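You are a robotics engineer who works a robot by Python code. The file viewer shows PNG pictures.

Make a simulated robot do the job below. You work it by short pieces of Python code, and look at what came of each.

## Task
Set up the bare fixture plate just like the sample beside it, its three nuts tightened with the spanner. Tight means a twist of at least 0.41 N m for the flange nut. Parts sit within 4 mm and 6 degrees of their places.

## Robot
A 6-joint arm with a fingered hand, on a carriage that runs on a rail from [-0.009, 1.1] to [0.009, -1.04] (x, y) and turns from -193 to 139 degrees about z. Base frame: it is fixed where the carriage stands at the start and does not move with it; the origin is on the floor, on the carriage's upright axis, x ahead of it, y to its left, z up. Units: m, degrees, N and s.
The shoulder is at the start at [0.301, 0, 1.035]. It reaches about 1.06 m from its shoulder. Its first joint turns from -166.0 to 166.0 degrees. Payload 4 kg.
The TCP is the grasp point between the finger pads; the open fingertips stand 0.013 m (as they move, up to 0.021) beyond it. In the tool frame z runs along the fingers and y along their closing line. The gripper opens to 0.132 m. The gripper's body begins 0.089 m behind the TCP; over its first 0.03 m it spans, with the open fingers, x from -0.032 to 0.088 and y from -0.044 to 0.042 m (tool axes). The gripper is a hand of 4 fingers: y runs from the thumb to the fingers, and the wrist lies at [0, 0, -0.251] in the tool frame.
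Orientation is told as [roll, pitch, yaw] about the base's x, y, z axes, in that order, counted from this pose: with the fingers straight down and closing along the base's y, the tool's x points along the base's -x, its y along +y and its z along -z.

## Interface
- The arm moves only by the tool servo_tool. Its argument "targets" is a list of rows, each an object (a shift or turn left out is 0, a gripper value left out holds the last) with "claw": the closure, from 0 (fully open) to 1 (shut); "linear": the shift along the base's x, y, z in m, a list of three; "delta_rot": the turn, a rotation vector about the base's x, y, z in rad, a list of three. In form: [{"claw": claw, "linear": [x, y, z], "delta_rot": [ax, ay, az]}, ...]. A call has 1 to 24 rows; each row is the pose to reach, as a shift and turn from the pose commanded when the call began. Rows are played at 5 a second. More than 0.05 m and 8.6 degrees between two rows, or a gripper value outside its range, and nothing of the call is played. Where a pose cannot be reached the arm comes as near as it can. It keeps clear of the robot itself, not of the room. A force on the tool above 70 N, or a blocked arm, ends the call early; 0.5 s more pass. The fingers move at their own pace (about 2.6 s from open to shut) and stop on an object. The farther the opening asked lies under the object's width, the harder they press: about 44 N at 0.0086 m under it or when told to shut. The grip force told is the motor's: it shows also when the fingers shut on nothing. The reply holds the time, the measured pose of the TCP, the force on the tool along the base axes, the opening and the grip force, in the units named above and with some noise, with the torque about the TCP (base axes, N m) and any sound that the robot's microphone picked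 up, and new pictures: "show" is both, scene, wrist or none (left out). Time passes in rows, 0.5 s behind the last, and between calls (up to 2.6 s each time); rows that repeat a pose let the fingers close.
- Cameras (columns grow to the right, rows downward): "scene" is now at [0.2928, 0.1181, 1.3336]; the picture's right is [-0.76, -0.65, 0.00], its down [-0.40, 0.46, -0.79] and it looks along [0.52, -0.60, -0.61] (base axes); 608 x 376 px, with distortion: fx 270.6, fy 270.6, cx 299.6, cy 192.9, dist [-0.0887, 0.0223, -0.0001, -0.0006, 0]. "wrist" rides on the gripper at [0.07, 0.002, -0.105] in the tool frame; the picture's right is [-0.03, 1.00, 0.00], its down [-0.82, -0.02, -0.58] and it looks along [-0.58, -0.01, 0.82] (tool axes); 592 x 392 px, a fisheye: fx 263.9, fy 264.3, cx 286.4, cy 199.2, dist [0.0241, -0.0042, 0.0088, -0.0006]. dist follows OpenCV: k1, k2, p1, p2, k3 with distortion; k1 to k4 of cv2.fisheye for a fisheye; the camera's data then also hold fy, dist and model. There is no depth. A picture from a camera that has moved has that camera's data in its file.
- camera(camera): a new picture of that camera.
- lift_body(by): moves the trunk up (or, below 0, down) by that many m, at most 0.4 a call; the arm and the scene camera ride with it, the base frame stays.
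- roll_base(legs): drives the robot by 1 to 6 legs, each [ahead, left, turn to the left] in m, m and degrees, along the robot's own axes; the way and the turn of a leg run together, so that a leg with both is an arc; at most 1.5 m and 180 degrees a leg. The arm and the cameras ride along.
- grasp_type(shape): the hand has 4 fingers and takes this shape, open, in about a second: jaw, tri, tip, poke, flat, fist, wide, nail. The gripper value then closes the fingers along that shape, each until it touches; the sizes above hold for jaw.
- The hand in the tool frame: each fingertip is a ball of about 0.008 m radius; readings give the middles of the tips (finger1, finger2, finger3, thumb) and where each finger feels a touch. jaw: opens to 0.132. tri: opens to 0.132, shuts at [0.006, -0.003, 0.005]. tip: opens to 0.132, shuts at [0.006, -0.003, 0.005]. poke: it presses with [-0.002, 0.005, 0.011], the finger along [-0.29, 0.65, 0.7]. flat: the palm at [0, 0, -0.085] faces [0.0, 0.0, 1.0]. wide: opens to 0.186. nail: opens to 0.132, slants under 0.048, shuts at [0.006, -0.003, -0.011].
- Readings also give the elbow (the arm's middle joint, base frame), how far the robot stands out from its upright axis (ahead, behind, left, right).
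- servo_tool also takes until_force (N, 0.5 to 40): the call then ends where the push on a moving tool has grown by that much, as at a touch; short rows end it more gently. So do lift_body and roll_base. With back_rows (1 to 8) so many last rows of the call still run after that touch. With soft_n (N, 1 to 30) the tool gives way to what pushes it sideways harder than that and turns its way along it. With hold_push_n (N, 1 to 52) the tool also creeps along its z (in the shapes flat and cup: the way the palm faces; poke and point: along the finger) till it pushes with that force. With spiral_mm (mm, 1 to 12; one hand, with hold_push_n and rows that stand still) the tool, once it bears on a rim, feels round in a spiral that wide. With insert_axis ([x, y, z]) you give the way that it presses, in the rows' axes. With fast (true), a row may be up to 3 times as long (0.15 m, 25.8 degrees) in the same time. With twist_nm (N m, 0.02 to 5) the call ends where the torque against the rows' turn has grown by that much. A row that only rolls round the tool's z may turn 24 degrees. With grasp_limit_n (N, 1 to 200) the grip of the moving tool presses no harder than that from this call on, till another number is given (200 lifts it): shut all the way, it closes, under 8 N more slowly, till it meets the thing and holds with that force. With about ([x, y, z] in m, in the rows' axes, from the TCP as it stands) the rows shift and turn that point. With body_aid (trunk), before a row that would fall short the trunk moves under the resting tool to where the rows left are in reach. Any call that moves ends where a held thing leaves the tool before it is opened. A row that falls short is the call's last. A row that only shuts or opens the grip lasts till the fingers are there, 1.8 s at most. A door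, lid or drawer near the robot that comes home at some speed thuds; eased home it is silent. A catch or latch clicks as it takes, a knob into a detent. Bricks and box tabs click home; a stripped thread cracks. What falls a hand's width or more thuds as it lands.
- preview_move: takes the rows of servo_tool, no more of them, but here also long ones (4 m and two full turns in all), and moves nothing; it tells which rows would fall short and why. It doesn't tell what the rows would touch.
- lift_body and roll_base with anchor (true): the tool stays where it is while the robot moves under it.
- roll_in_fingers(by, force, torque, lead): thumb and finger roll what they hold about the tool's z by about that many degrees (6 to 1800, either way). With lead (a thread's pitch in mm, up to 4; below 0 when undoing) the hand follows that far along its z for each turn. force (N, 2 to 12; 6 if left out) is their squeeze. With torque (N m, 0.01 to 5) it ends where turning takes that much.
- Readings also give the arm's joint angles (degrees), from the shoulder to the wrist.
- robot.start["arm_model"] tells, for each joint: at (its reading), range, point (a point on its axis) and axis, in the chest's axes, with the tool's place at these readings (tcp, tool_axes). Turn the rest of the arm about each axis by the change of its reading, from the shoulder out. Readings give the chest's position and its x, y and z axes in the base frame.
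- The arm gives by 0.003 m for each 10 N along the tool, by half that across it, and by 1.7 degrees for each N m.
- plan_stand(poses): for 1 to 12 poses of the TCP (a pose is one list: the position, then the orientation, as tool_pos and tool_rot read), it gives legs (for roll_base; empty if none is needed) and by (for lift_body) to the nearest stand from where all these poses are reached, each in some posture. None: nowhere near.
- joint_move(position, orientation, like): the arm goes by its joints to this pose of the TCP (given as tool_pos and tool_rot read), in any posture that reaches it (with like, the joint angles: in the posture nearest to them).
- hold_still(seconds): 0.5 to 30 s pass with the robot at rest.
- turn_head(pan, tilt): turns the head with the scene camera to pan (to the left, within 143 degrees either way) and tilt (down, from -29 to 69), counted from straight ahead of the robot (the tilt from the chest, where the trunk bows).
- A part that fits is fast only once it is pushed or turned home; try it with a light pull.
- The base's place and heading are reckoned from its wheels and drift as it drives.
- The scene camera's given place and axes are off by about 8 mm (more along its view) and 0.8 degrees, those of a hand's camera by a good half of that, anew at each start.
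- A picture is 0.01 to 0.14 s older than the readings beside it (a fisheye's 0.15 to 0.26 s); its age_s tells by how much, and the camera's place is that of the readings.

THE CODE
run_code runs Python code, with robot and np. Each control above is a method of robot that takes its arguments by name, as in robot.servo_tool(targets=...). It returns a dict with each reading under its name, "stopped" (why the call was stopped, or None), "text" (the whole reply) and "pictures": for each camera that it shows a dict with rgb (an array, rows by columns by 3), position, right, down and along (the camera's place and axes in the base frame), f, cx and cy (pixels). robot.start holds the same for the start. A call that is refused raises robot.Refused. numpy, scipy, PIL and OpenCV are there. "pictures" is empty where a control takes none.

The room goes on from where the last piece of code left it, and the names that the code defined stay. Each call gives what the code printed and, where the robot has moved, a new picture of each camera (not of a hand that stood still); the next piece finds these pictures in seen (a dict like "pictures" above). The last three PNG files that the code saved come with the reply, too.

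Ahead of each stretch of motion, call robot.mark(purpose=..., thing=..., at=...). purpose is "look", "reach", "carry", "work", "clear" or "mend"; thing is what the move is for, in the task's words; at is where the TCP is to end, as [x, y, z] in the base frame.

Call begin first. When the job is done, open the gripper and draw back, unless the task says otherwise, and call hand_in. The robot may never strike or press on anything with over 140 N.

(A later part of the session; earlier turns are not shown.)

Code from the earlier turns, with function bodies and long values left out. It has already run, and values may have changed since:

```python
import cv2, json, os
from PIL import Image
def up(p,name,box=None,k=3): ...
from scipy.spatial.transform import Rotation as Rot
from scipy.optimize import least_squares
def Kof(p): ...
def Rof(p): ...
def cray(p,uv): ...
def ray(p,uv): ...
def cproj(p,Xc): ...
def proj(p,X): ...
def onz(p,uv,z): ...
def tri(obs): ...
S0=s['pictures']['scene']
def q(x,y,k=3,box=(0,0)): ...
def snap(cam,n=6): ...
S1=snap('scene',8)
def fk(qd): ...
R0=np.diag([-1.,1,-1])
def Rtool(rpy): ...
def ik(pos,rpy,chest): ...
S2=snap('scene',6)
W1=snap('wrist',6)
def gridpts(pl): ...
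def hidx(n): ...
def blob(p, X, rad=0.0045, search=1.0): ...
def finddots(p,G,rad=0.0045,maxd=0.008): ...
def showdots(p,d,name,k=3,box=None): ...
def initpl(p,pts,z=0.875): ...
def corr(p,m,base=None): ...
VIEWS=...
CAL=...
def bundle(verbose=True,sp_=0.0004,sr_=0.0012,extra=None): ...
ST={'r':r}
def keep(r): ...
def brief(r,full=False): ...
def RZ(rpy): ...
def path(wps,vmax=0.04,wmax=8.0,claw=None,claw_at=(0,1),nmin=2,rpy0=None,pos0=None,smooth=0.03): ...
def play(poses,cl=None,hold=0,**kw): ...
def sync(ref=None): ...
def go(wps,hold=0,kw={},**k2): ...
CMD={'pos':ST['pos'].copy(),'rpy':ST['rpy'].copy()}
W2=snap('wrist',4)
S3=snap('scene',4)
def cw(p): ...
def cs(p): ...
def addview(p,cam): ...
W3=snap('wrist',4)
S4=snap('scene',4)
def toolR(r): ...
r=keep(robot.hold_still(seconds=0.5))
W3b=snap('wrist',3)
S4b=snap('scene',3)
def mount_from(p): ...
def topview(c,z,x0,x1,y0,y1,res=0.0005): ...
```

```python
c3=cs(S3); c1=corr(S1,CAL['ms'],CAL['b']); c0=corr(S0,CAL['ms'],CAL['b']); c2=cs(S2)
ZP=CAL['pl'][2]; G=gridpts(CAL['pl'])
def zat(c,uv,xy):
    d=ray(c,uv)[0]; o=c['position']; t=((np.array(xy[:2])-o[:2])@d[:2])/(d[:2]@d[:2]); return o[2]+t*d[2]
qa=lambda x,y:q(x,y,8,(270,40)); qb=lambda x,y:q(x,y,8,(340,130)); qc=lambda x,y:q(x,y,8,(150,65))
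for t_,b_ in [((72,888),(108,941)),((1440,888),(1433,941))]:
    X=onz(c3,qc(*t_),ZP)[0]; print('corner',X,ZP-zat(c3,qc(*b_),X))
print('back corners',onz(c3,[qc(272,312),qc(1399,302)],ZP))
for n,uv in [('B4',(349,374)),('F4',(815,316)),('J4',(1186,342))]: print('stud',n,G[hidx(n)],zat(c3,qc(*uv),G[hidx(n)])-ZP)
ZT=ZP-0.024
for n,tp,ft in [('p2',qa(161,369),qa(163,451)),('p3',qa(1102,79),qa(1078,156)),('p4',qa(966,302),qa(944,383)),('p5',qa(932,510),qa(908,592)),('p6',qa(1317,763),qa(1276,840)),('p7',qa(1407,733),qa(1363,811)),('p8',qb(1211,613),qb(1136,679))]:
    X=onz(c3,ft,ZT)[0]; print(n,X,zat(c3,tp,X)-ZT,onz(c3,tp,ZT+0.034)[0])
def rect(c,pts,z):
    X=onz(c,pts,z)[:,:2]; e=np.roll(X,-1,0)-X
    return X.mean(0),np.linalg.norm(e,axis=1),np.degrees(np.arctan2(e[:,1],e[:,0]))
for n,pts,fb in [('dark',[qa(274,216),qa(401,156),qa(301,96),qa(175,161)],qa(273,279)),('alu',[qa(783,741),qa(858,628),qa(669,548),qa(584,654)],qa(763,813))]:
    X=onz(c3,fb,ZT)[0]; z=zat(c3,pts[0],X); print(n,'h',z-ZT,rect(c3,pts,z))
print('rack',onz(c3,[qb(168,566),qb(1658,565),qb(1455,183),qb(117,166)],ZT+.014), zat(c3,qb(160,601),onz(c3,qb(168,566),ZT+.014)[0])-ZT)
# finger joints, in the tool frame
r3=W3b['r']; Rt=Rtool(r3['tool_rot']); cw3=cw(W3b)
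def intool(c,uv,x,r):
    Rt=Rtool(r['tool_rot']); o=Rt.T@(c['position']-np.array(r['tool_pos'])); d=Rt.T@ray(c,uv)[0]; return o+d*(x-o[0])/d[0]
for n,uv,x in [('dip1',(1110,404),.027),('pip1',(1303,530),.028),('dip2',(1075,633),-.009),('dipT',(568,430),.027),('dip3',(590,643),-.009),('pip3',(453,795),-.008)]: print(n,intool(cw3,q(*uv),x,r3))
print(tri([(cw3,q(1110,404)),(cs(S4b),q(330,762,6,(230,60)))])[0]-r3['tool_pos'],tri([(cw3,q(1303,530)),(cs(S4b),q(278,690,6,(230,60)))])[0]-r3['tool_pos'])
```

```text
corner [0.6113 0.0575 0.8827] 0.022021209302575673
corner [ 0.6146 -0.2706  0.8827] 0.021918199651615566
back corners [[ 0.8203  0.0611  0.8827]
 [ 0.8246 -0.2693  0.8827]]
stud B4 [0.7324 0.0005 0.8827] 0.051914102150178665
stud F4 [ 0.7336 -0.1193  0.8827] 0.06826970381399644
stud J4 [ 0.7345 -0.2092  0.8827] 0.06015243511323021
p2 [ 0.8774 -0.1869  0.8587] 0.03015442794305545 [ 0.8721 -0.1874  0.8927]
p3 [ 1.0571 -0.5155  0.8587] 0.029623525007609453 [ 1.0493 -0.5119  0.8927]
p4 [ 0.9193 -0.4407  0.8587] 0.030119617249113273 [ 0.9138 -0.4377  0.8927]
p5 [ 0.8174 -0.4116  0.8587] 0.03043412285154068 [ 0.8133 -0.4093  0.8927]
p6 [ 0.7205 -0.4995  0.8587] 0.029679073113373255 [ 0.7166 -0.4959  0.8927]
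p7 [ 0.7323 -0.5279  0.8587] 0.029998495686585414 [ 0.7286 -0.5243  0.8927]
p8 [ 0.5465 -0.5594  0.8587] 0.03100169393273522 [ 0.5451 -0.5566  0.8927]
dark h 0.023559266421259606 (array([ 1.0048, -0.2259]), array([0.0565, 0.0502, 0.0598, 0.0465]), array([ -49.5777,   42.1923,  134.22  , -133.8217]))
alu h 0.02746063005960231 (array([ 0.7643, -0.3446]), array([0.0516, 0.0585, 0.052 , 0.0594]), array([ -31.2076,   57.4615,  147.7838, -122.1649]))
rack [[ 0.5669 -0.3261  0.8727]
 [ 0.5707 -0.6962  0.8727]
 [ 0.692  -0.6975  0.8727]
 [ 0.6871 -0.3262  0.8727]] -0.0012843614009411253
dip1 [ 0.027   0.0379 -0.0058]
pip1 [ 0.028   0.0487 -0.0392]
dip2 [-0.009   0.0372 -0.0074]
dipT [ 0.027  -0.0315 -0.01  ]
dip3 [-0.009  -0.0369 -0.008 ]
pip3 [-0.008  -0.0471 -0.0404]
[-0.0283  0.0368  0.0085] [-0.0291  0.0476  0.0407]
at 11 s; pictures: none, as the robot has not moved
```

```python
MP=np.array([0.0700,0.0014,-0.1056]); MR=Rot.from_rotvec([-27.38,-28.0,88.33],degrees=True).as_matrix()
def toolpose(p):
    Rt=Rof(p)@MR.T; return p['position']-Rt@MP,Rt
def camT(mw=None):
    p=dict(W3b); p['position']=MP; p['right'],p['down'],p['along']=MR.T; return corr(p,CAL['mw'] if mw is None else mw)
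def sphere_outline(c,X,rad,n=60):
    d=X-c['position']; L=np.linalg.norm(d); d=d/L; a=np.cross(d,[0.3,0.2,1]); a/=np.linalg.norm(a); b=np.cross(d,a); t=np.linspace(0,2*np.pi,n); sa=rad/L
    return proj(c,c['position']+np.sqrt(1-sa*sa)*d+sa*(np.outer(np.cos(t),a)+np.outer(np.sin(t),b)))
def overlay(p,lines,name,box,k=8,pts=None,gain=1.0,cols=None):
    im=p['rgb'][box[1]:box[3],box[0]:box[2]]
    im=cv2.resize(np.clip(im*float(gain),0,255).astype(np.uint8),None,fx=k,fy=k,interpolation=cv2.INTER_CUBIC)
    for i,L in enumerate(lines):
        cv2.polylines(im,[np.round(((np.array(L)-box[:2]+.5)*k-.5)*16).astype(np.int32)],False,(0,255,0) if cols is None else cols[i],1,cv2.LINE_AA,4)
    if pts is not None:
        for u in pts: cv2.drawMarker(im,tuple(np.round((np.array(u)-box[:2]+.5)*k-.5).astype(int)),(255,0,0),cv2.MARKER_CROSS,9,1)
    if name: Image.fromarray(im).save(name)
    return im
def nomtips(h): return np.array([[.018,h,.005],[-.018,h,.005],[-.018,-h,.005],[.018,-h,.005]])
mw=CAL['mw'].copy(); mw[1]+=0.0027
ct=camT(mw)
overlay(W1,[sphere_outline(ct,X,.008) for X in nomtips(0.0741)],'a.png',(80,110,490,240),4,gain=1.5)
overlay(W3b,[sphere_outline(ct,X,.008) for X in nomtips(0.0207)],'b.png',(170,100,390,250),7,gain=1.5)
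overlay(W2,[sphere_outline(ct,X,.008) for X in nomtips(0.0341)],'c.png',(140,100,420,250),6,gain=1.5)
```

```text
at 11 s; pictures: a.png, b.png, c.png
```

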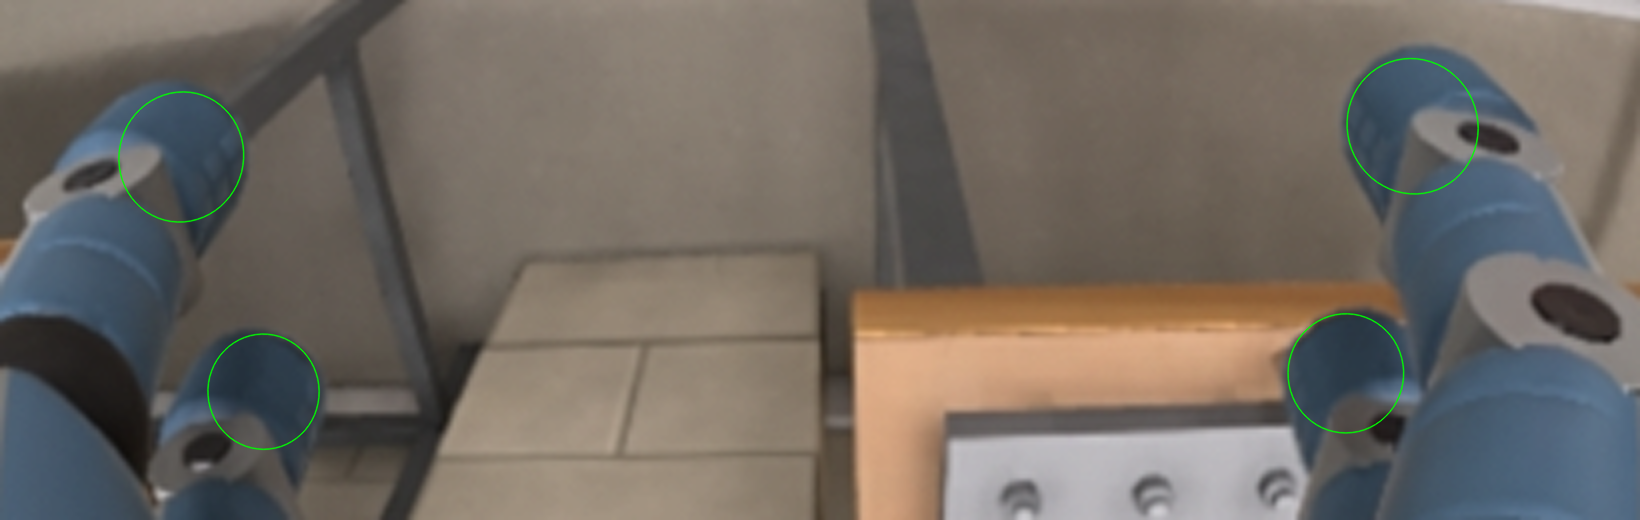

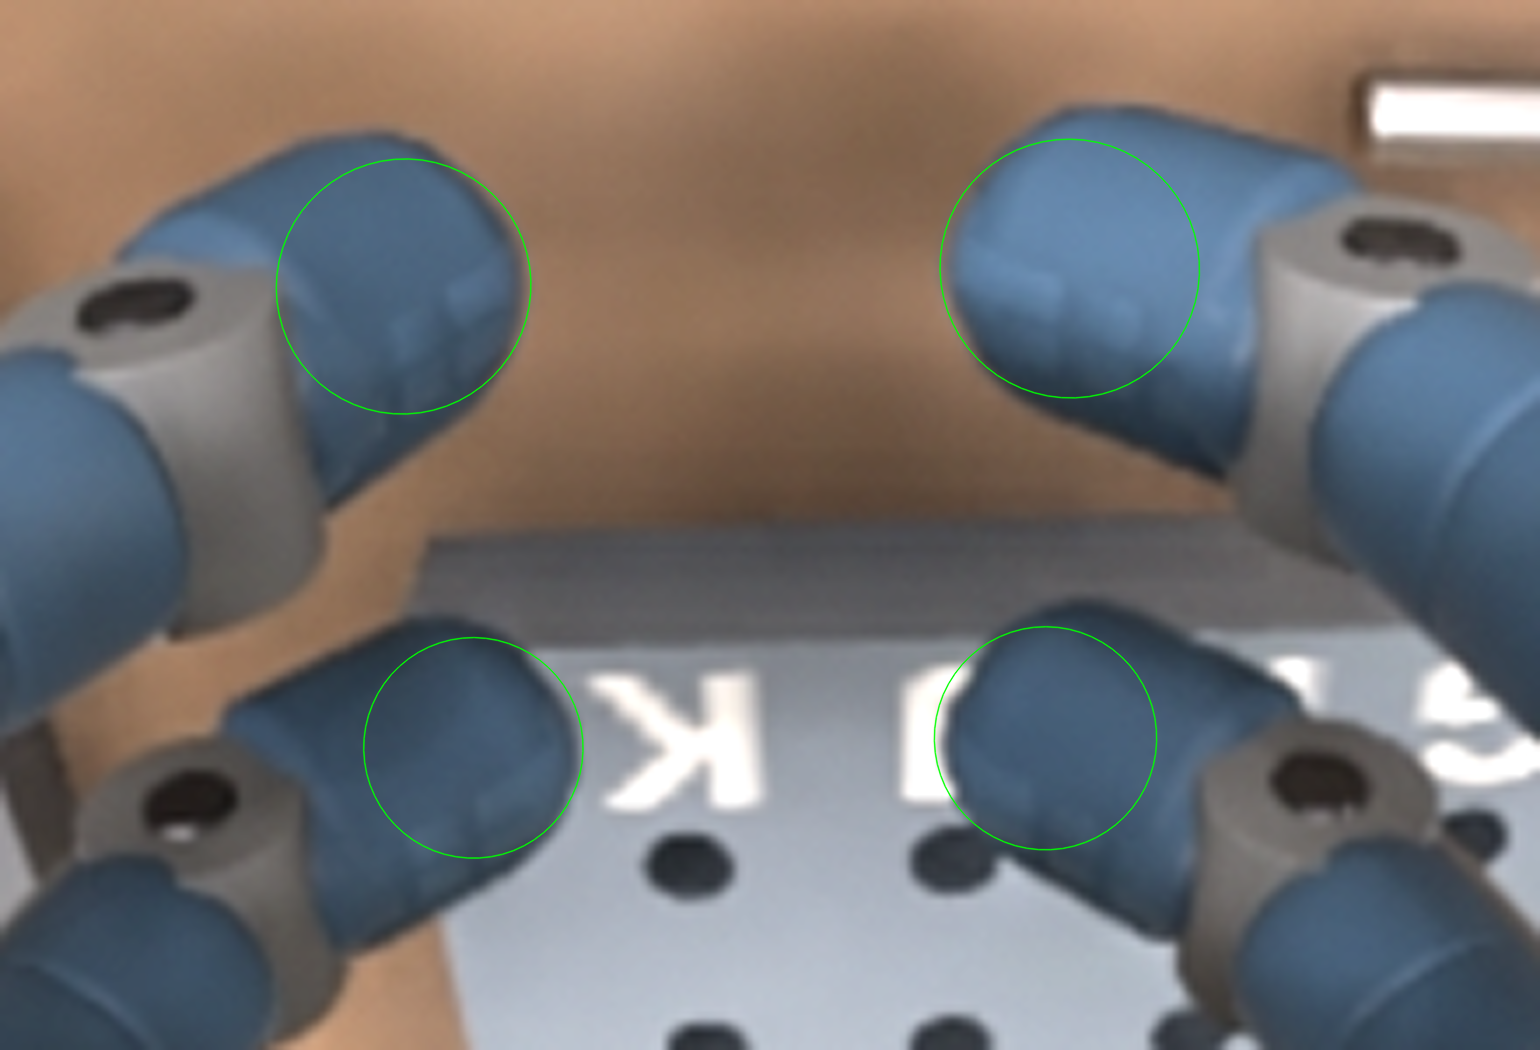

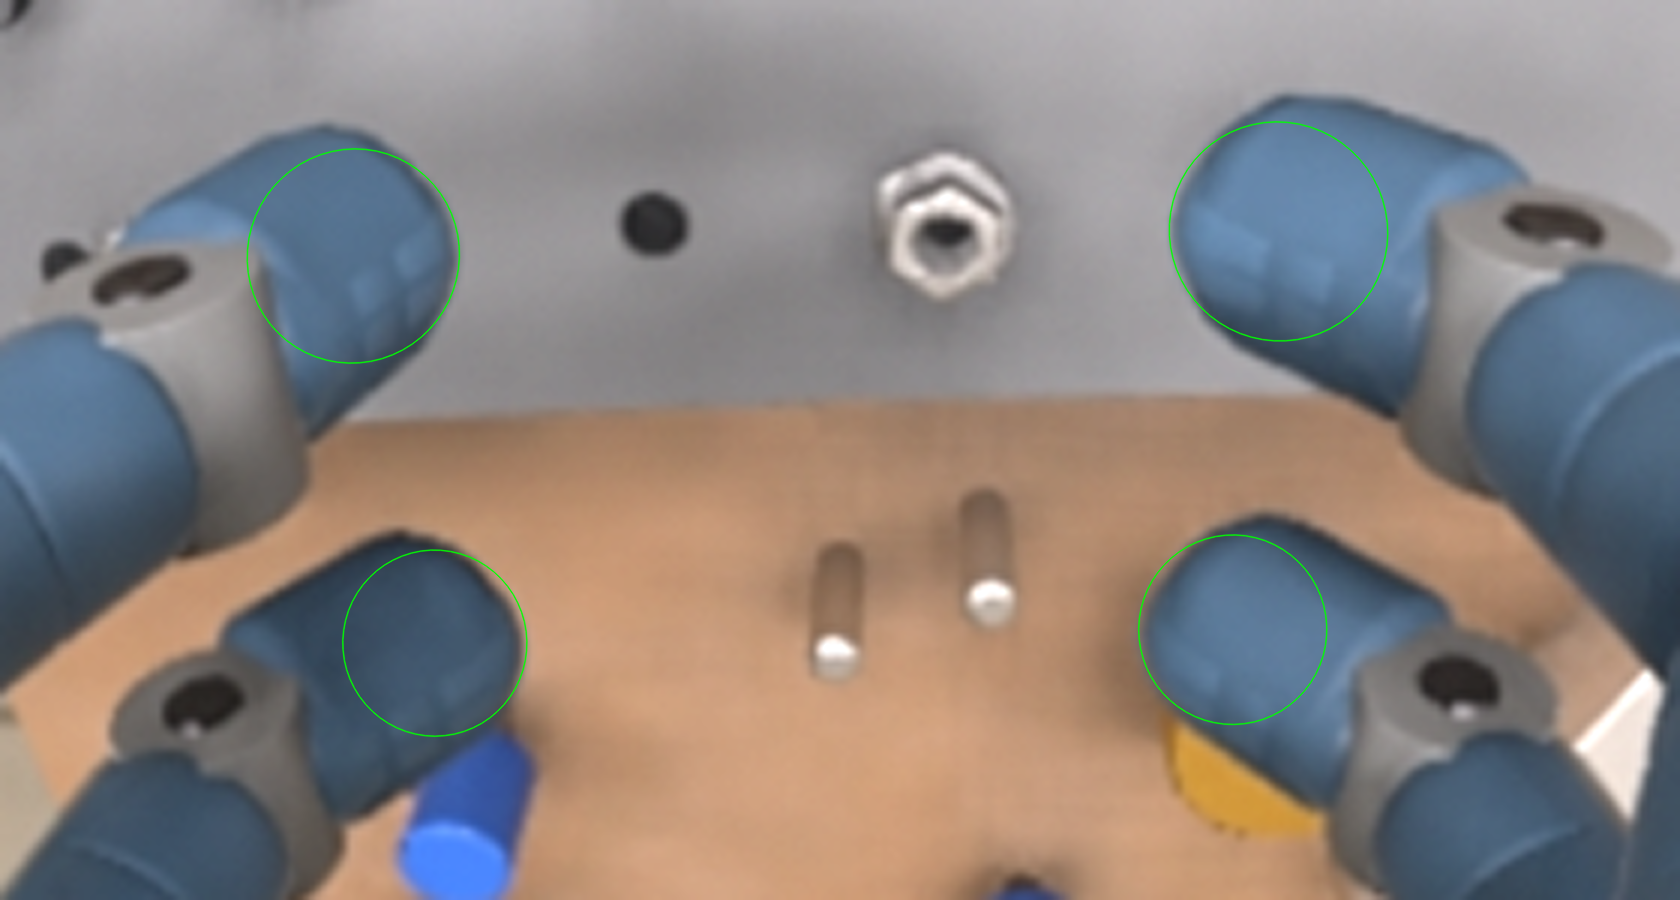

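```python
mw=CAL['mw'].copy(); mw[1]+=0.0031
TIPX=np.vstack([nomtips(0.0741),nomtips(0.0207)]); TIPUV=proj(camT(mw),TIPX)
def tipprior(ms,mw,pl): return np.r_[((proj(camT(mw),TIPX)-TIPUV)/3.0).ravel(),(pl[4]-0.03)/0.00002]
bundle(extra=tipprior)
PP=np.array([0.018,0,0.005]); PI=np.array([-0.018,0,0.005])
def tcp_for(X,yaw,off=PP): return np.array(X,float)-Rtool([0,0,yaw] if np.isscalar(yaw) else yaw)@np.array(off)
def look(n=4):
    p=snap('wrist',n); p['r']=ST['r']; return p
ZP=CAL['pl'][2]; ZT=ZP-0.022
c3=cs(S3)
PINS={n:onz(c3,tp,ZT+0.0315)[0] for n,tp in [('p2',qa(161,369)),('p3',qa(1102,79)),('p4',qa(966,302)),('p5',qa(932,510)),('p6',qa(1317,763)),('p7',qa(1407,733)),('p8',qb(1211,613))]}
print(PINS)
robot.mark(purpose='reach',thing='dowel pin behind the plate',at=list(tcp_for(PINS['p2']-[0,0,.005],-90)))
r=go([([0.61,-0.222,0.99],-20),([0.745,-0.21,1.0],-80)],claw=0.83,hold=1); brief(r,1)
W4=look(); d=addview(W4,'w'); bundle(extra=tipprior); showdots(W4,d,'a.png',3)
```

```text
ms [  4.9366  -3.7168   7.8848   3.6097  -5.6575 -11.5017] sd [0.672  0.7496 1.0789 0.8004 1.1337 1.4843]
mw [ 5.5681  4.2154  7.8306 -5.2802 -1.6019 -4.1254] sd [0.5405 0.5441 1.0395 1.1402 1.4724 1.6679]
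pl [644.1409  30.3642 884.8157   9.7118  29.9987] sd [0.829  0.6753 1.0538 1.82   0.019 ]
sp [0.6398 0.4401 0.0089] b [-0.4954  0.0333 -0.5193]
s 53 rms px 0.056 [-0.23 -0.11  0.07 -0.11 -0.56  0.26]
s 53 rms px 0.050 [ 0.05  0.07  0.02  0.17 -0.06 -0.59]
s 21 rms px 0.177 [-0.    0.1   0.16 -0.26  0.11 -0.07]
s 53 rms px 0.047 [ 0.12 -0.03 -0.19  0.09  0.26  0.04]
w 24 rms px 0.065 [-0.01 -0.21 -0.09  0.34  0.03  0.07]
s 53 rms px 0.044 [ 0.08 -0.05 -0.05  0.14  0.19  0.24]
w 24 rms px 0.044 [ 0.2   0.06  0.04 -0.25  0.07 -0.16]
{'p2': array([ 0.8748, -0.1866,  0.8943]), 'p3': array([ 1.0524, -0.5118,  0.8943]), 'p4': array([ 0.9166, -0.4375,  0.8943]), 'p5': array([ 0.8158, -0.409 ,  0.8943]), 'p6': array([ 0.7189, -0.4958,  0.8943]), 'p7': array([ 0.731 , -0.5242,  0.8943]), 'p8': array([ 0.5471, -0.5566,  0.8943])}
t 13.8 | stopped None | tool_pos [0.7454, -0.2106, 1.001] | tool_rot [0.0, 0.2, -79.7] | ft_force [0.0, 0.3, -0.6] | wrist_torque [-0.02, 0.02, -0.04] | gripper_width 0.0224 | finger_force 0.1
    {"joints allow a turn about the tool's z of": [160.0, -180.0]}
    tips [[0.0178, 0.0189, 0.0052], [-0.0177, 0.0184, 0.005], [-0.0183, -0.0194, 0.005], [0.0177, -0.019, 0.0056]] q [-23.4, 15.0, 0.0, 109.9, 0.2, 55.0, 12.9]
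ms [  5.3328  -3.7501   8.7644   3.6066  -5.2687 -10.8712] sd [0.6337 0.7174 0.9326 0.8002 1.0432 1.3312]
mw [ 5.1666  4.3744  8.1615 -4.3476 -2.8461 -4.9547] sd [0.4476 0.5203 0.8702 1.0638 1.3182 1.5638]
pl [644.9551  29.6734 884.0838   8.7337  30.003 ] sd [0.6691 0.4638 0.9476 1.5892 0.0185]
sp [0.6412 0.4396 0.0077] b [-0.0959  0.3729 -0.9854]
s 53 rms px 0.056 [-0.34 -0.06  0.11 -0.28 -0.86  0.05]
s 53 rms px 0.050 [ 0.1   0.07  0.01  0.16 -0.   -0.75]
s 21 rms px 0.177 [-0.    0.09  0.15 -0.21  0.1  -0.07]
s 53 rms px 0.047 [ 0.14 -0.05 -0.2   0.16  0.37  0.22]
w 24 rms px 0.068 [-0.01 -0.25 -0.13  0.05  0.22  0.6 ]
s 53 rms px 0.044 [ 0.1  -0.07 -0.06  0.21  0.3   0.42]
w 24 rms px 0.046 [ 0.16  0.08  0.45 -0.59  0.14  1.41]
w 17 rms px 0.266 [-0.26  0.06 -0.31  0.61 -0.69 -3.41]
at 14 s; pictures: scene, wrist, a.png
```

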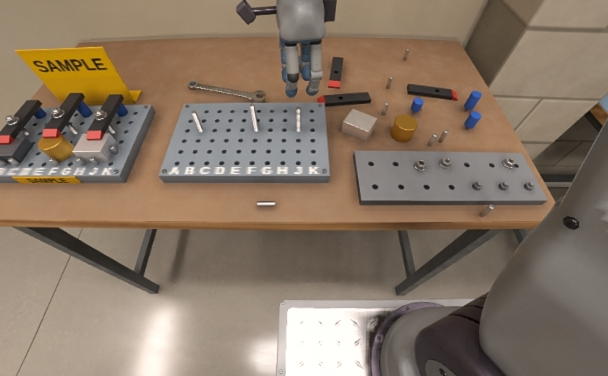

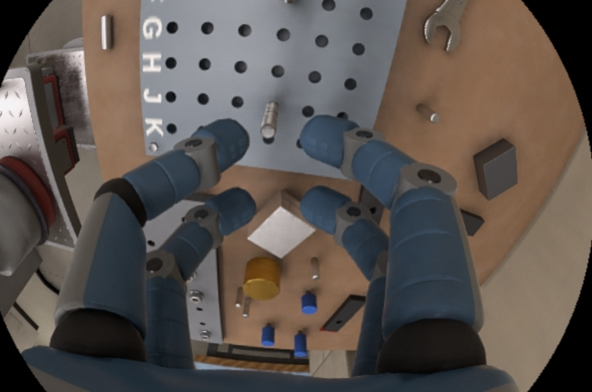

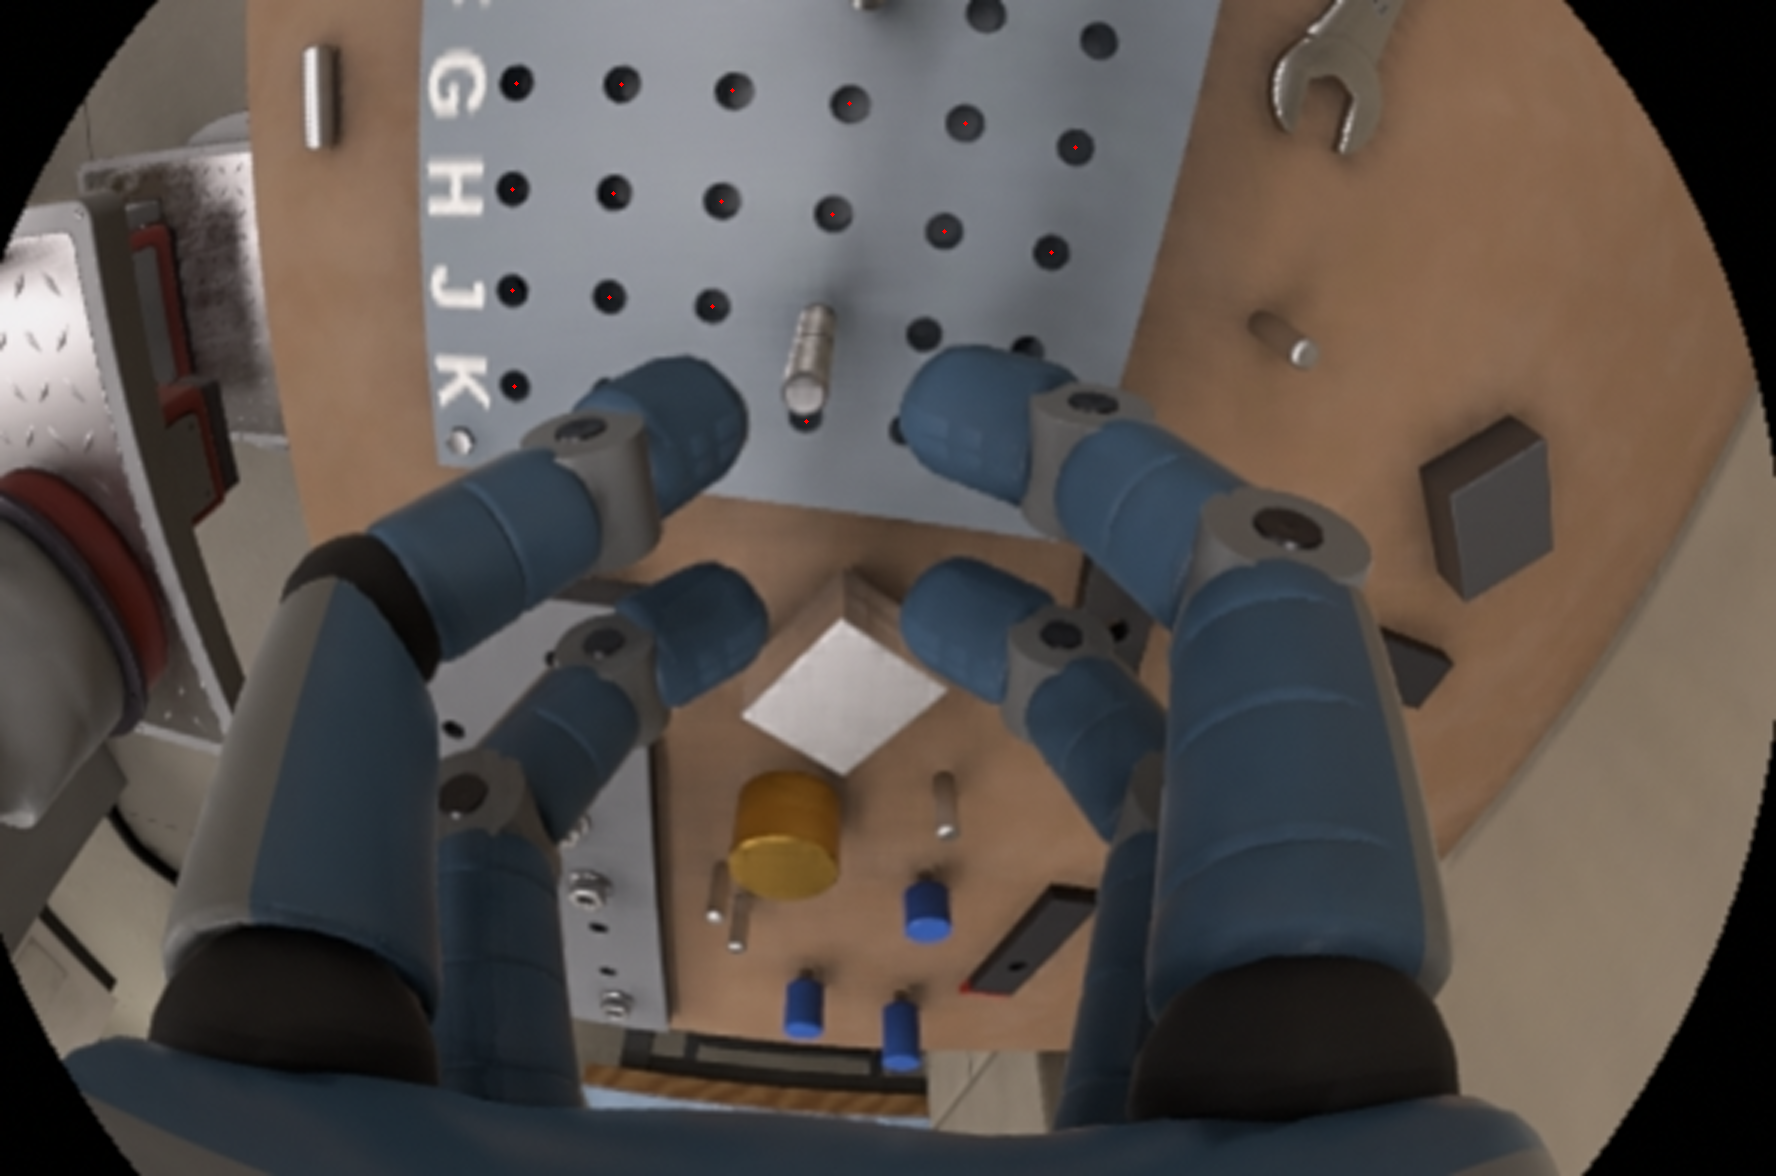

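```python
def finddots(p,G,rad=0.0045,maxd=0.008):
    out={}
    for i,X in enumerate(G):
        b=blob(p,X,rad)
        if b is not None and np.linalg.norm(b[2]-X)<maxd and 0.6*rad<b[1]<1.35*rad: out[i]=b
    if len(out)>3:
        m=np.median([b[1] for b in out.values()]); out={i:b for i,b in out.items() if abs(b[1]/m-1)<0.06}
    return out
VIEWS.pop(); d=addview(W4,'w'); print(len(d),np.median([b[1] for b in d.values()]))
def settle(t=0.5): return keep(robot.hold_still(seconds=t))
def circ(X,rad,n=40,R=np.eye(3)):
    t=np.linspace(0,2*np.pi,n); return np.array(X)+rad*np.c_[np.cos(t),np.sin(t),0*t]@R.T
def cyl_lines(c,top,bot,rad):
    top=np.array(top,float); bot=np.array(bot,float); a=(top-bot)/np.linalg.norm(top-bot)
    v=c['position']-bot; v=v-a*(v@a); Lv=np.linalg.norm(v); v/=Lv; w=np.cross(a,v); R=np.array([v,w,a]).T
    sa=rad/Lv; L=[proj(c,circ(top,rad,R=R)),proj(c,circ(bot,rad,R=R))]
    for sg in(1,-1):
        o=rad*(sa*v+sg*np.sqrt(1-sa*sa)*w); L.append(proj(c,np.linspace(top+o,bot+o,8)))
    return L
def boxaround(c,X,hw=30,hh=None):
    u=np.round(proj(c,X).mean(0)).astype(int); hh=hh or hw; H,W=c['rgb'].shape[:2]
    return (max(0,u[0]-hw),max(0,u[1]-hh),min(W,u[0]+hw),min(H,u[1]+hh))
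X=PINS['p2']; T=tcp_for(X+[0,0,0.018],-90)
r=go([(T+[-0.02,0,0.05],-90),(T,-90)],claw=0.83); r=settle(); brief(r)
W5=look(); c=cw(W5)
box=boxaround(c,[X,X-[0,0,.032]],50,45); print(box)
overlay(W5,cyl_lines(c,X,X-[0,0,.0315],.004),'a.png',box,12,gain=1.3)
```

```text
16 0.004908442626791287
t 16.2 | stopped None | tool_pos [0.8735, -0.2051, 0.919] | tool_rot [0.2, 0.0, -89.6] | ft_force [-1.0, -0.6, 0.7] | wrist_torque [0.0, 0.0, -0.01] | gripper_width 0.0224 | finger_force 0.0
    {'mean force': [0.1, -0.28, -0.18]}
(np.int64(226), np.int64(67), np.int64(326), np.int64(157))
at 16 s; pictures: scene, wrist, a.png
```

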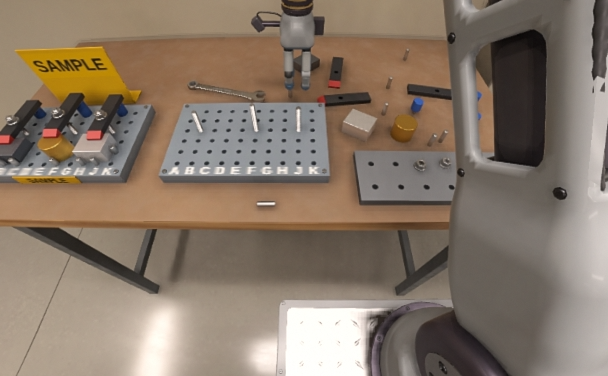

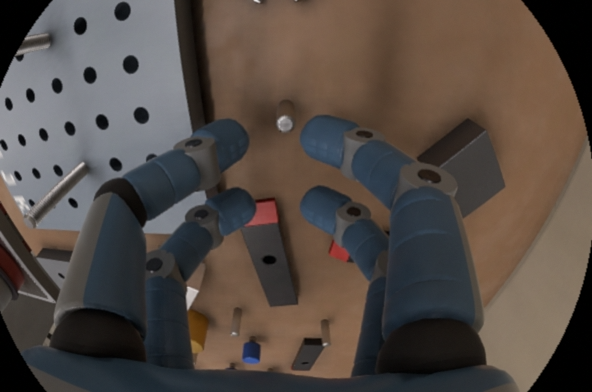

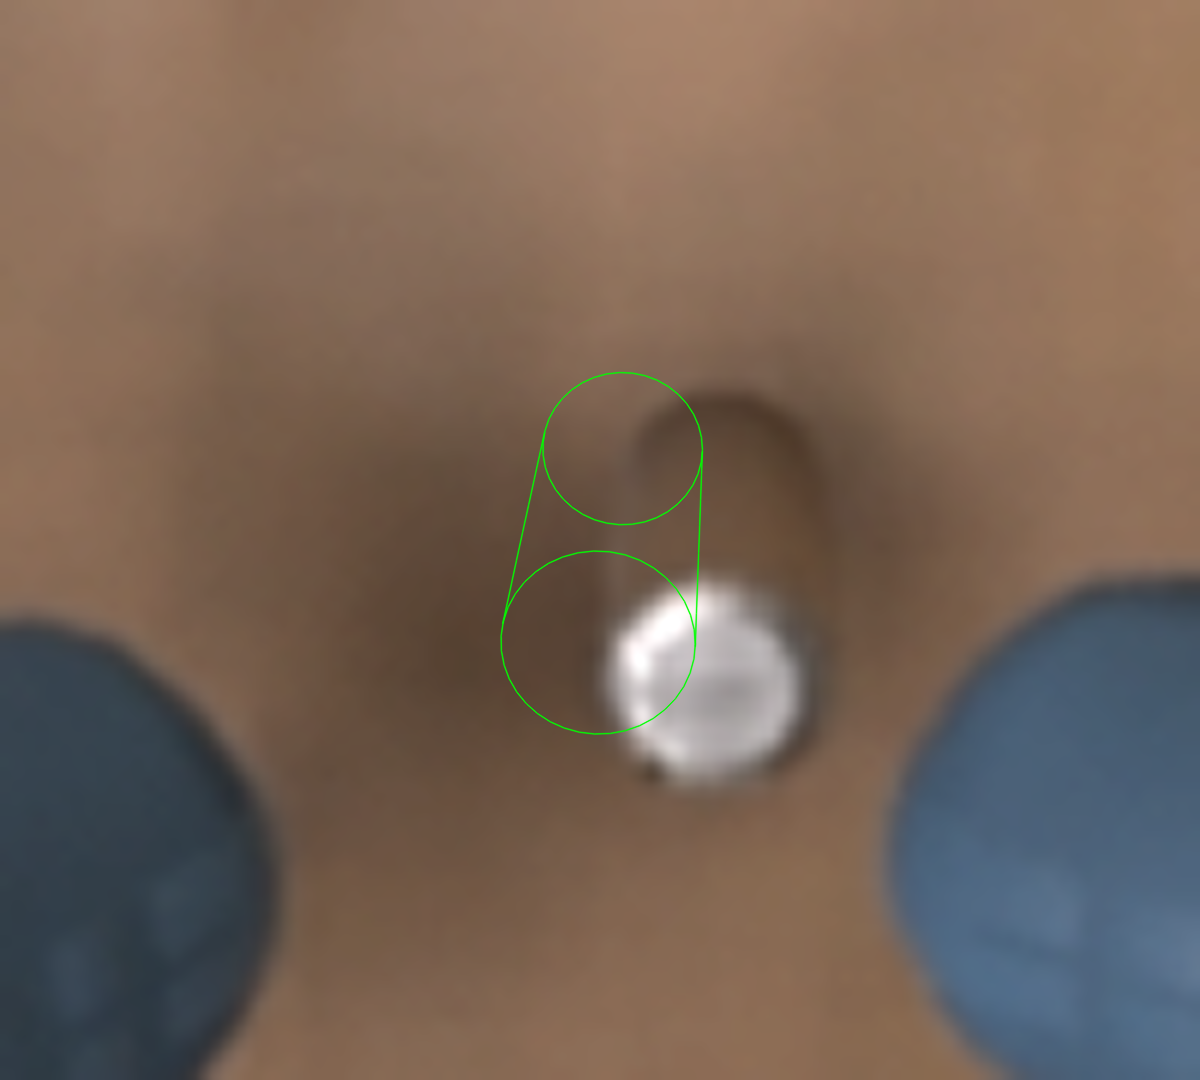

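```python
d=addview(W5,'w'); bundle(extra=tipprior)
ZP=CAL['pl'][2]; ZT=ZP-0.022
def viewcam(p,cam='w',sp_=0.0006,sr_=0.003,verbose=False):
    """camera pose refined on the hole grid (plate frame)"""
    c=cw(p) if cam=='w' else cs(p); G=gridpts(CAL['pl']); d=finddots(c,G,rad=0.0048,maxd=0.006)
    if len(d)<4: return c,0
    idx=list(d); uv=np.array([d[i][0] for i in idx])
    f=lambda e: np.r_[((proj(corr(c,e),G[idx])-uv)/0.1).ravel(),e/np.r_[[sp_]*3,[sr_]*3]]
    o=least_squares(f,np.zeros(6),x_scale=.001,loss='soft_l1',f_scale=1.5)
    if verbose: print('viewcam n',len(d),'e',np.round(o.x*1000,2),'rms',round(o.fun[:-6].std()*.1,3))
    return corr(c,o.x),len(d)
c5,_=viewcam(W5,verbose=True); c4,_=viewcam(W4,verbose=True); c3,_=viewcam(S3,'s',verbose=True)
print(tri([(c5,q(714,684,12,box)),(c4,q(1303,352)),(c3,qa(161,369))]))
print(tri([(c5,q(714,684,12,box)),(c4,q(1303,352))]))
print(toolpose(W5)[0],CMD['pos'],Rot.from_matrix(toolpose(W5)[1]@R0.T).as_euler('xyz',degrees=True))
X=onz(c5,q(714,684,12,box),ZT+0.034)[0]; print(X,ZT)
a=overlay(W5,cyl_lines(c5,X,X-[0,0,.034],.0045),None,(265,90,305,140),16,gain=1.4)
b=overlay(W4,cyl_lines(c4,X,X-[0,0,.034],.0045),None,(408,88,448,138),16,gain=1.4)
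Image.fromarray(np.hstack([a,b])).save('a.png')
up(W4,'b.png',(85,5,130,60),16)
```

```text
ms [ 5.3509 -3.9043  8.5501  3.6417 -4.4816 -9.6707] sd [0.6326 0.7168 0.9179 0.8001 1.0078 1.2551]
mw [ 5.0436  4.2248  7.8645 -4.6592 -3.6523 -2.6683] sd [0.4193 0.5167 0.8436 0.9485 1.1469 1.3968]
pl [645.1995  29.211  884.3899   7.2474  30.0018] sd [0.611  0.4305 0.9371 1.4522 0.0181]
sp [0.6418 0.4391 0.0064] b [ 0.1733  0.3694 -0.9242]
s 53 rms px 0.057 [-0.34 -0.08  0.18 -0.23 -0.59 -0.07]
s 53 rms px 0.050 [ 0.12 -0.    0.06  0.29 -0.06 -0.7 ]
s 21 rms px 0.177 [-0.    0.09  0.15 -0.21  0.1  -0.06]
s 53 rms px 0.047 [ 0.13 -0.   -0.26  0.06  0.29  0.26]
w 24 rms px 0.068 [ 0.05 -0.4  -0.17  0.37  0.54  0.  ]
s 53 rms px 0.044 [ 0.09 -0.02 -0.12  0.11  0.21  0.46]
w 24 rms px 0.045 [ 0.06  0.23  0.44 -0.52  0.02  0.44]
w 16 rms px 0.093 [-0.28  0.62 -0.14 -0.58 -0.48 -4.49]
w 14 rms px 0.033 [-0.04 -0.73 -0.15  0.91 -0.54  2.14]
viewcam n 13 e [-0.03 -0.62 -0.18  1.22 -0.45  2.48] rms 0.03
viewcam n 16 e [ 0.2   0.69 -0.02  0.05 -2.19 -5.78] rms 0.087
viewcam n 50 e [ 0.08 -0.04 -0.21  0.04  0.26  0.5 ] rms 0.044
(array([ 0.8792, -0.1882,  0.891 ]), [array([-0.4, -0.7]), array([0.3, 0.8]), array([-0.1,  0.1])])
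(array([ 0.8792, -0.1882,  0.8904]), [array([-0.3, -1.1]), array([0. , 0.6])])
[ 0.8755 -0.2067  0.9184] [ 0.8748 -0.2046  0.9173] [  0.1728   0.1062 -89.4737]
[ 0.8794 -0.1867  0.8964] 0.86238987371787
at 16 s; pictures: a.png, b.png
```

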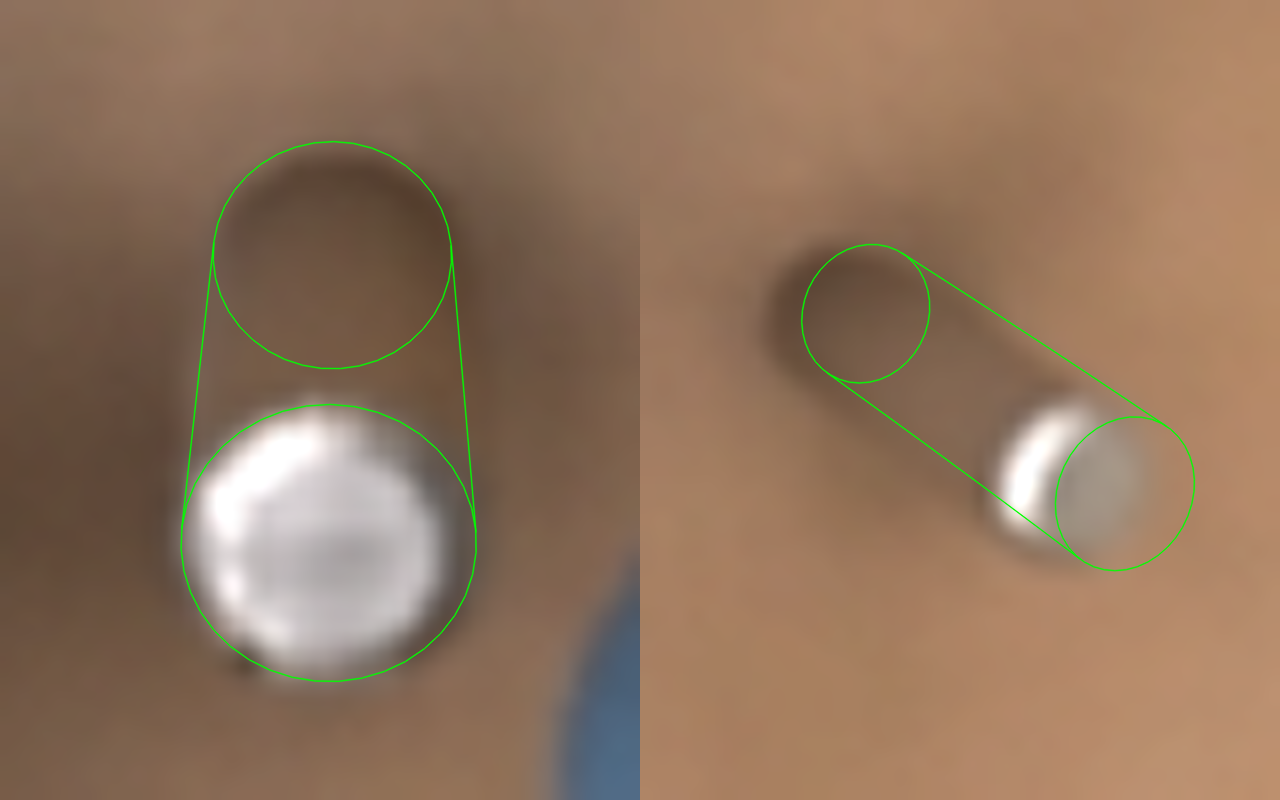

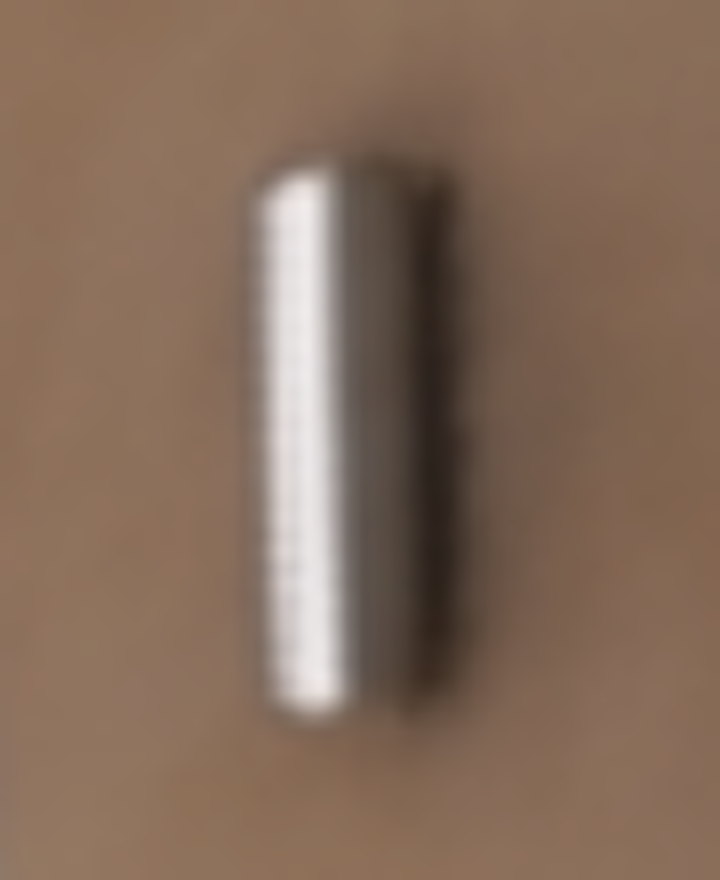

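```python
c3b,_=viewcam(W3b,verbose=True)
bx=(230,70); 
e1=tri([(c3b,q(808,283,6,bx)),(c4,q(332,718,16,(85,5)))]); e2=tri([(c3b,q(1076,287,6,bx)),(c4,q(330,160,16,(85,5)))])
print(e1,e2,np.linalg.norm(e1[0]-e2[0]))
X=onz(c5,q(714,684,12,box),0.8915)[0]; print(X)
out=[]
for L in(0.030,0.032):
    a=overlay(W5,cyl_lines(c5,X,X-[0,0,L-.002],.00475),None,(265,90,305,140),12,gain=1.4)
    b=overlay(W4,cyl_lines(c4,X,X-[0,0,L-.002],.00475),None,(408,88,448,138),12,gain=1.4)
    out.append(np.hstack([a,b]))
Image.fromarray(np.vstack(out)).save('a.png')
# plate side in W5
top=np.array([G[hidx('A6')]+[.03,.03,0],G[hidx('K6')]+[.03,-.03,0]]); G=gridpts(CAL['pl']); top=np.linspace(G[hidx('A6')]+[.03,.03,0],G[hidx('K6')]+[.03,-.03,0],60)
overlay(W5,[proj(c5,top),proj(c5,top-[0,0,.022]),proj(c5,top-[0,0,.025])],'b.png',(140,0,240,130),9,gain=1.6)
# sample pins
cS=corr(S1,CAL['ms'],CAL['b']); GS=gridpts([CAL['sp'][0],CAL['sp'][1],ZP,CAL['sp'][2],CAL['pl'][4]])
for n,uv in [('B1',(313,746)),('C1',(449,746)),('F1',(867,746)),('H1',(1153,746)),('J1',(1294,746)),('K2',(1434,642))]: print(n,zat(cS,q(*uv,9,(150,75)),GS[hidx(n)])-ZP)
```

```text
viewcam n 22 e [-0.03  0.16  0.58 -0.91  0.41  0.44] rms 0.045
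(array([ 0.5671, -0.1695,  0.867 ]), [array([-0.1,  0. ]), array([-0., -0.])]) (array([ 0.5664, -0.1349,  0.866 ]), [array([-0.6,  0.1]), array([-0.2, -0.4])]) 0.03458548305352938
[ 0.8794 -0.1884  0.8915]
B1 0.017100341502701677
C1 0.017039661696343744
F1 0.016741949537617096
H1 0.016639652302967822
J1 0.016779344213423752
K2 0.01605566872779296
at 16 s; pictures: a.png, b.png
```

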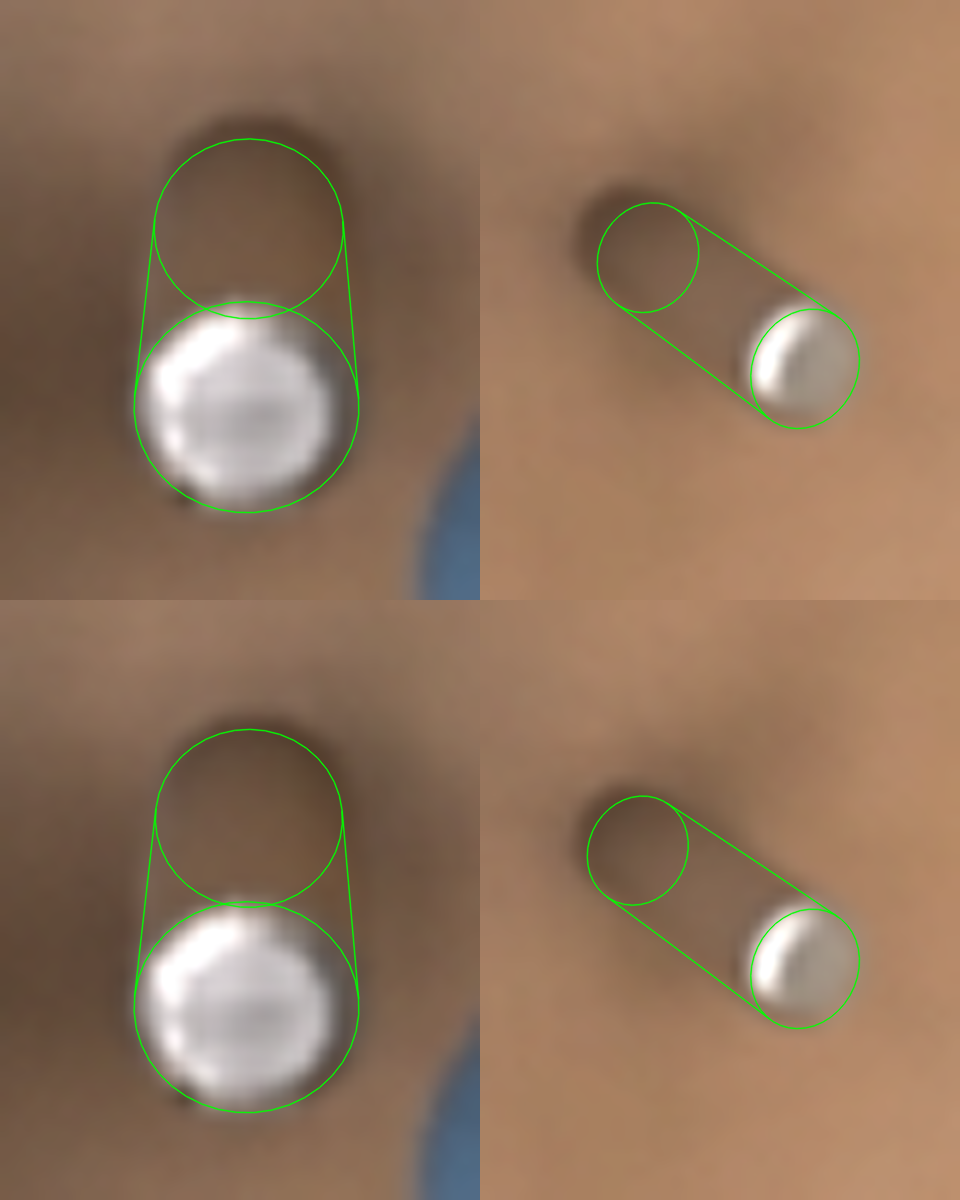

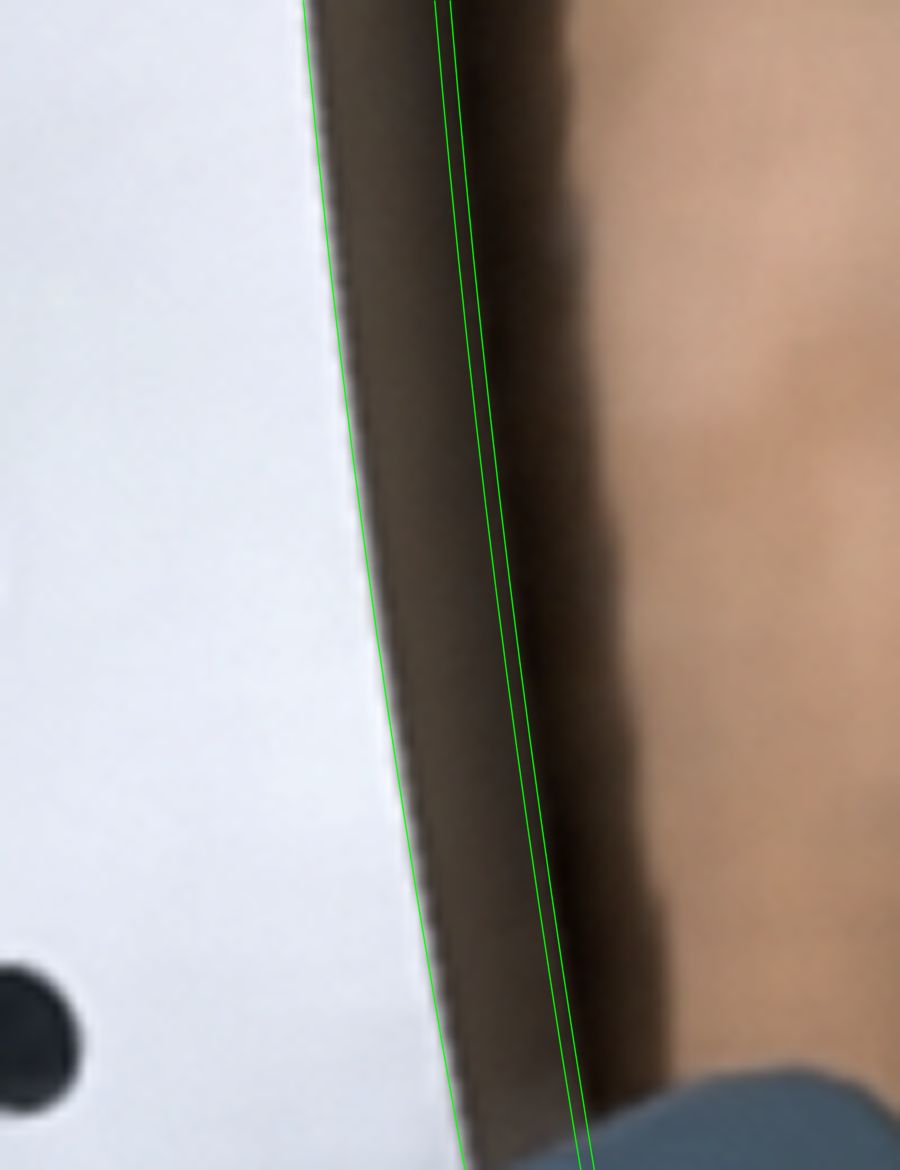

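```python
ZT=0.8607; PL=0.0335; PR=0.0048
def est(p,refine=True,verbose=False):
    c=viewcam(p,verbose=verbose)[0] if refine else cw(p)
    ct=camT(); Rt=Rof(c)@Rof(ct).T; pt=c['position']-Rt@ct['position']
    return c,pt,Rt
def rpy_of(Rt): return Rot.from_matrix(Rt@R0.T).as_euler('xyz',degrees=True)
def toT(X,pt,Rt): return (np.array(X)-pt)@Rt
def shift(d,n=None,vmax=0.012,claw=None,hold=0,**kw):
    P_,cl=path([(CMD['pos']+np.array(d,float),None)],vmax=vmax,claw=claw,nmin=n or 1)
    return play(P_,cl,hold,**kw)
def grip(claw,n=1,**kw): return play([np.r_[CMD['pos'],CMD['rpy']]]*n,[claw]*n,**kw)
c5,pt,Rt=est(W5)
X=onz(c5,q(714,684,12,box),0.892)[0]; goal=np.r_[X[:2],ZT+0.028]
dlt=goal-(pt+Rt@PP); print(dlt)
r=go([(CMD['pos']+[dlt[0],dlt[1],-0.005],None),(CMD['pos']+dlt,None)],vmax=0.008,smooth=0.004); r=settle(); brief(r)
W6=look(); c6,pt,Rt=est(W6,verbose=True); print(pt+Rt@PP-goal,rpy_of(Rt))
PB=(245,95,305,160)
overlay(W6,cyl_lines(c6,X,np.r_[X[:2],ZT+.001],PR),'a.png',PB,16,gain=1.4,pts=proj(c6,[pt+Rt@np.array([0.018,0,0.0015])]))
```

```text
[ 0.0041 -0.0003 -0.0244]
t 18.2 | stopped None | tool_pos [0.8776, -0.205, 0.8938] | tool_rot [0.2, 0.0, -89.6] | ft_force [-0.3, -0.1, 0.4] | wrist_torque [0.03, -0.01, -0.01] | gripper_width 0.0224 | finger_force 0.0
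    {'mean force': [0.2, -0.03, -0.02]}
viewcam n 8 e [-0.55  0.4   0.82  1.33  1.22  0.68] rms 0.019
[ 0.0001  0.0004 -0.0009] [  0.2228   0.1292 -89.6079]
at 18 s; pictures: scene, wrist, a.png
```

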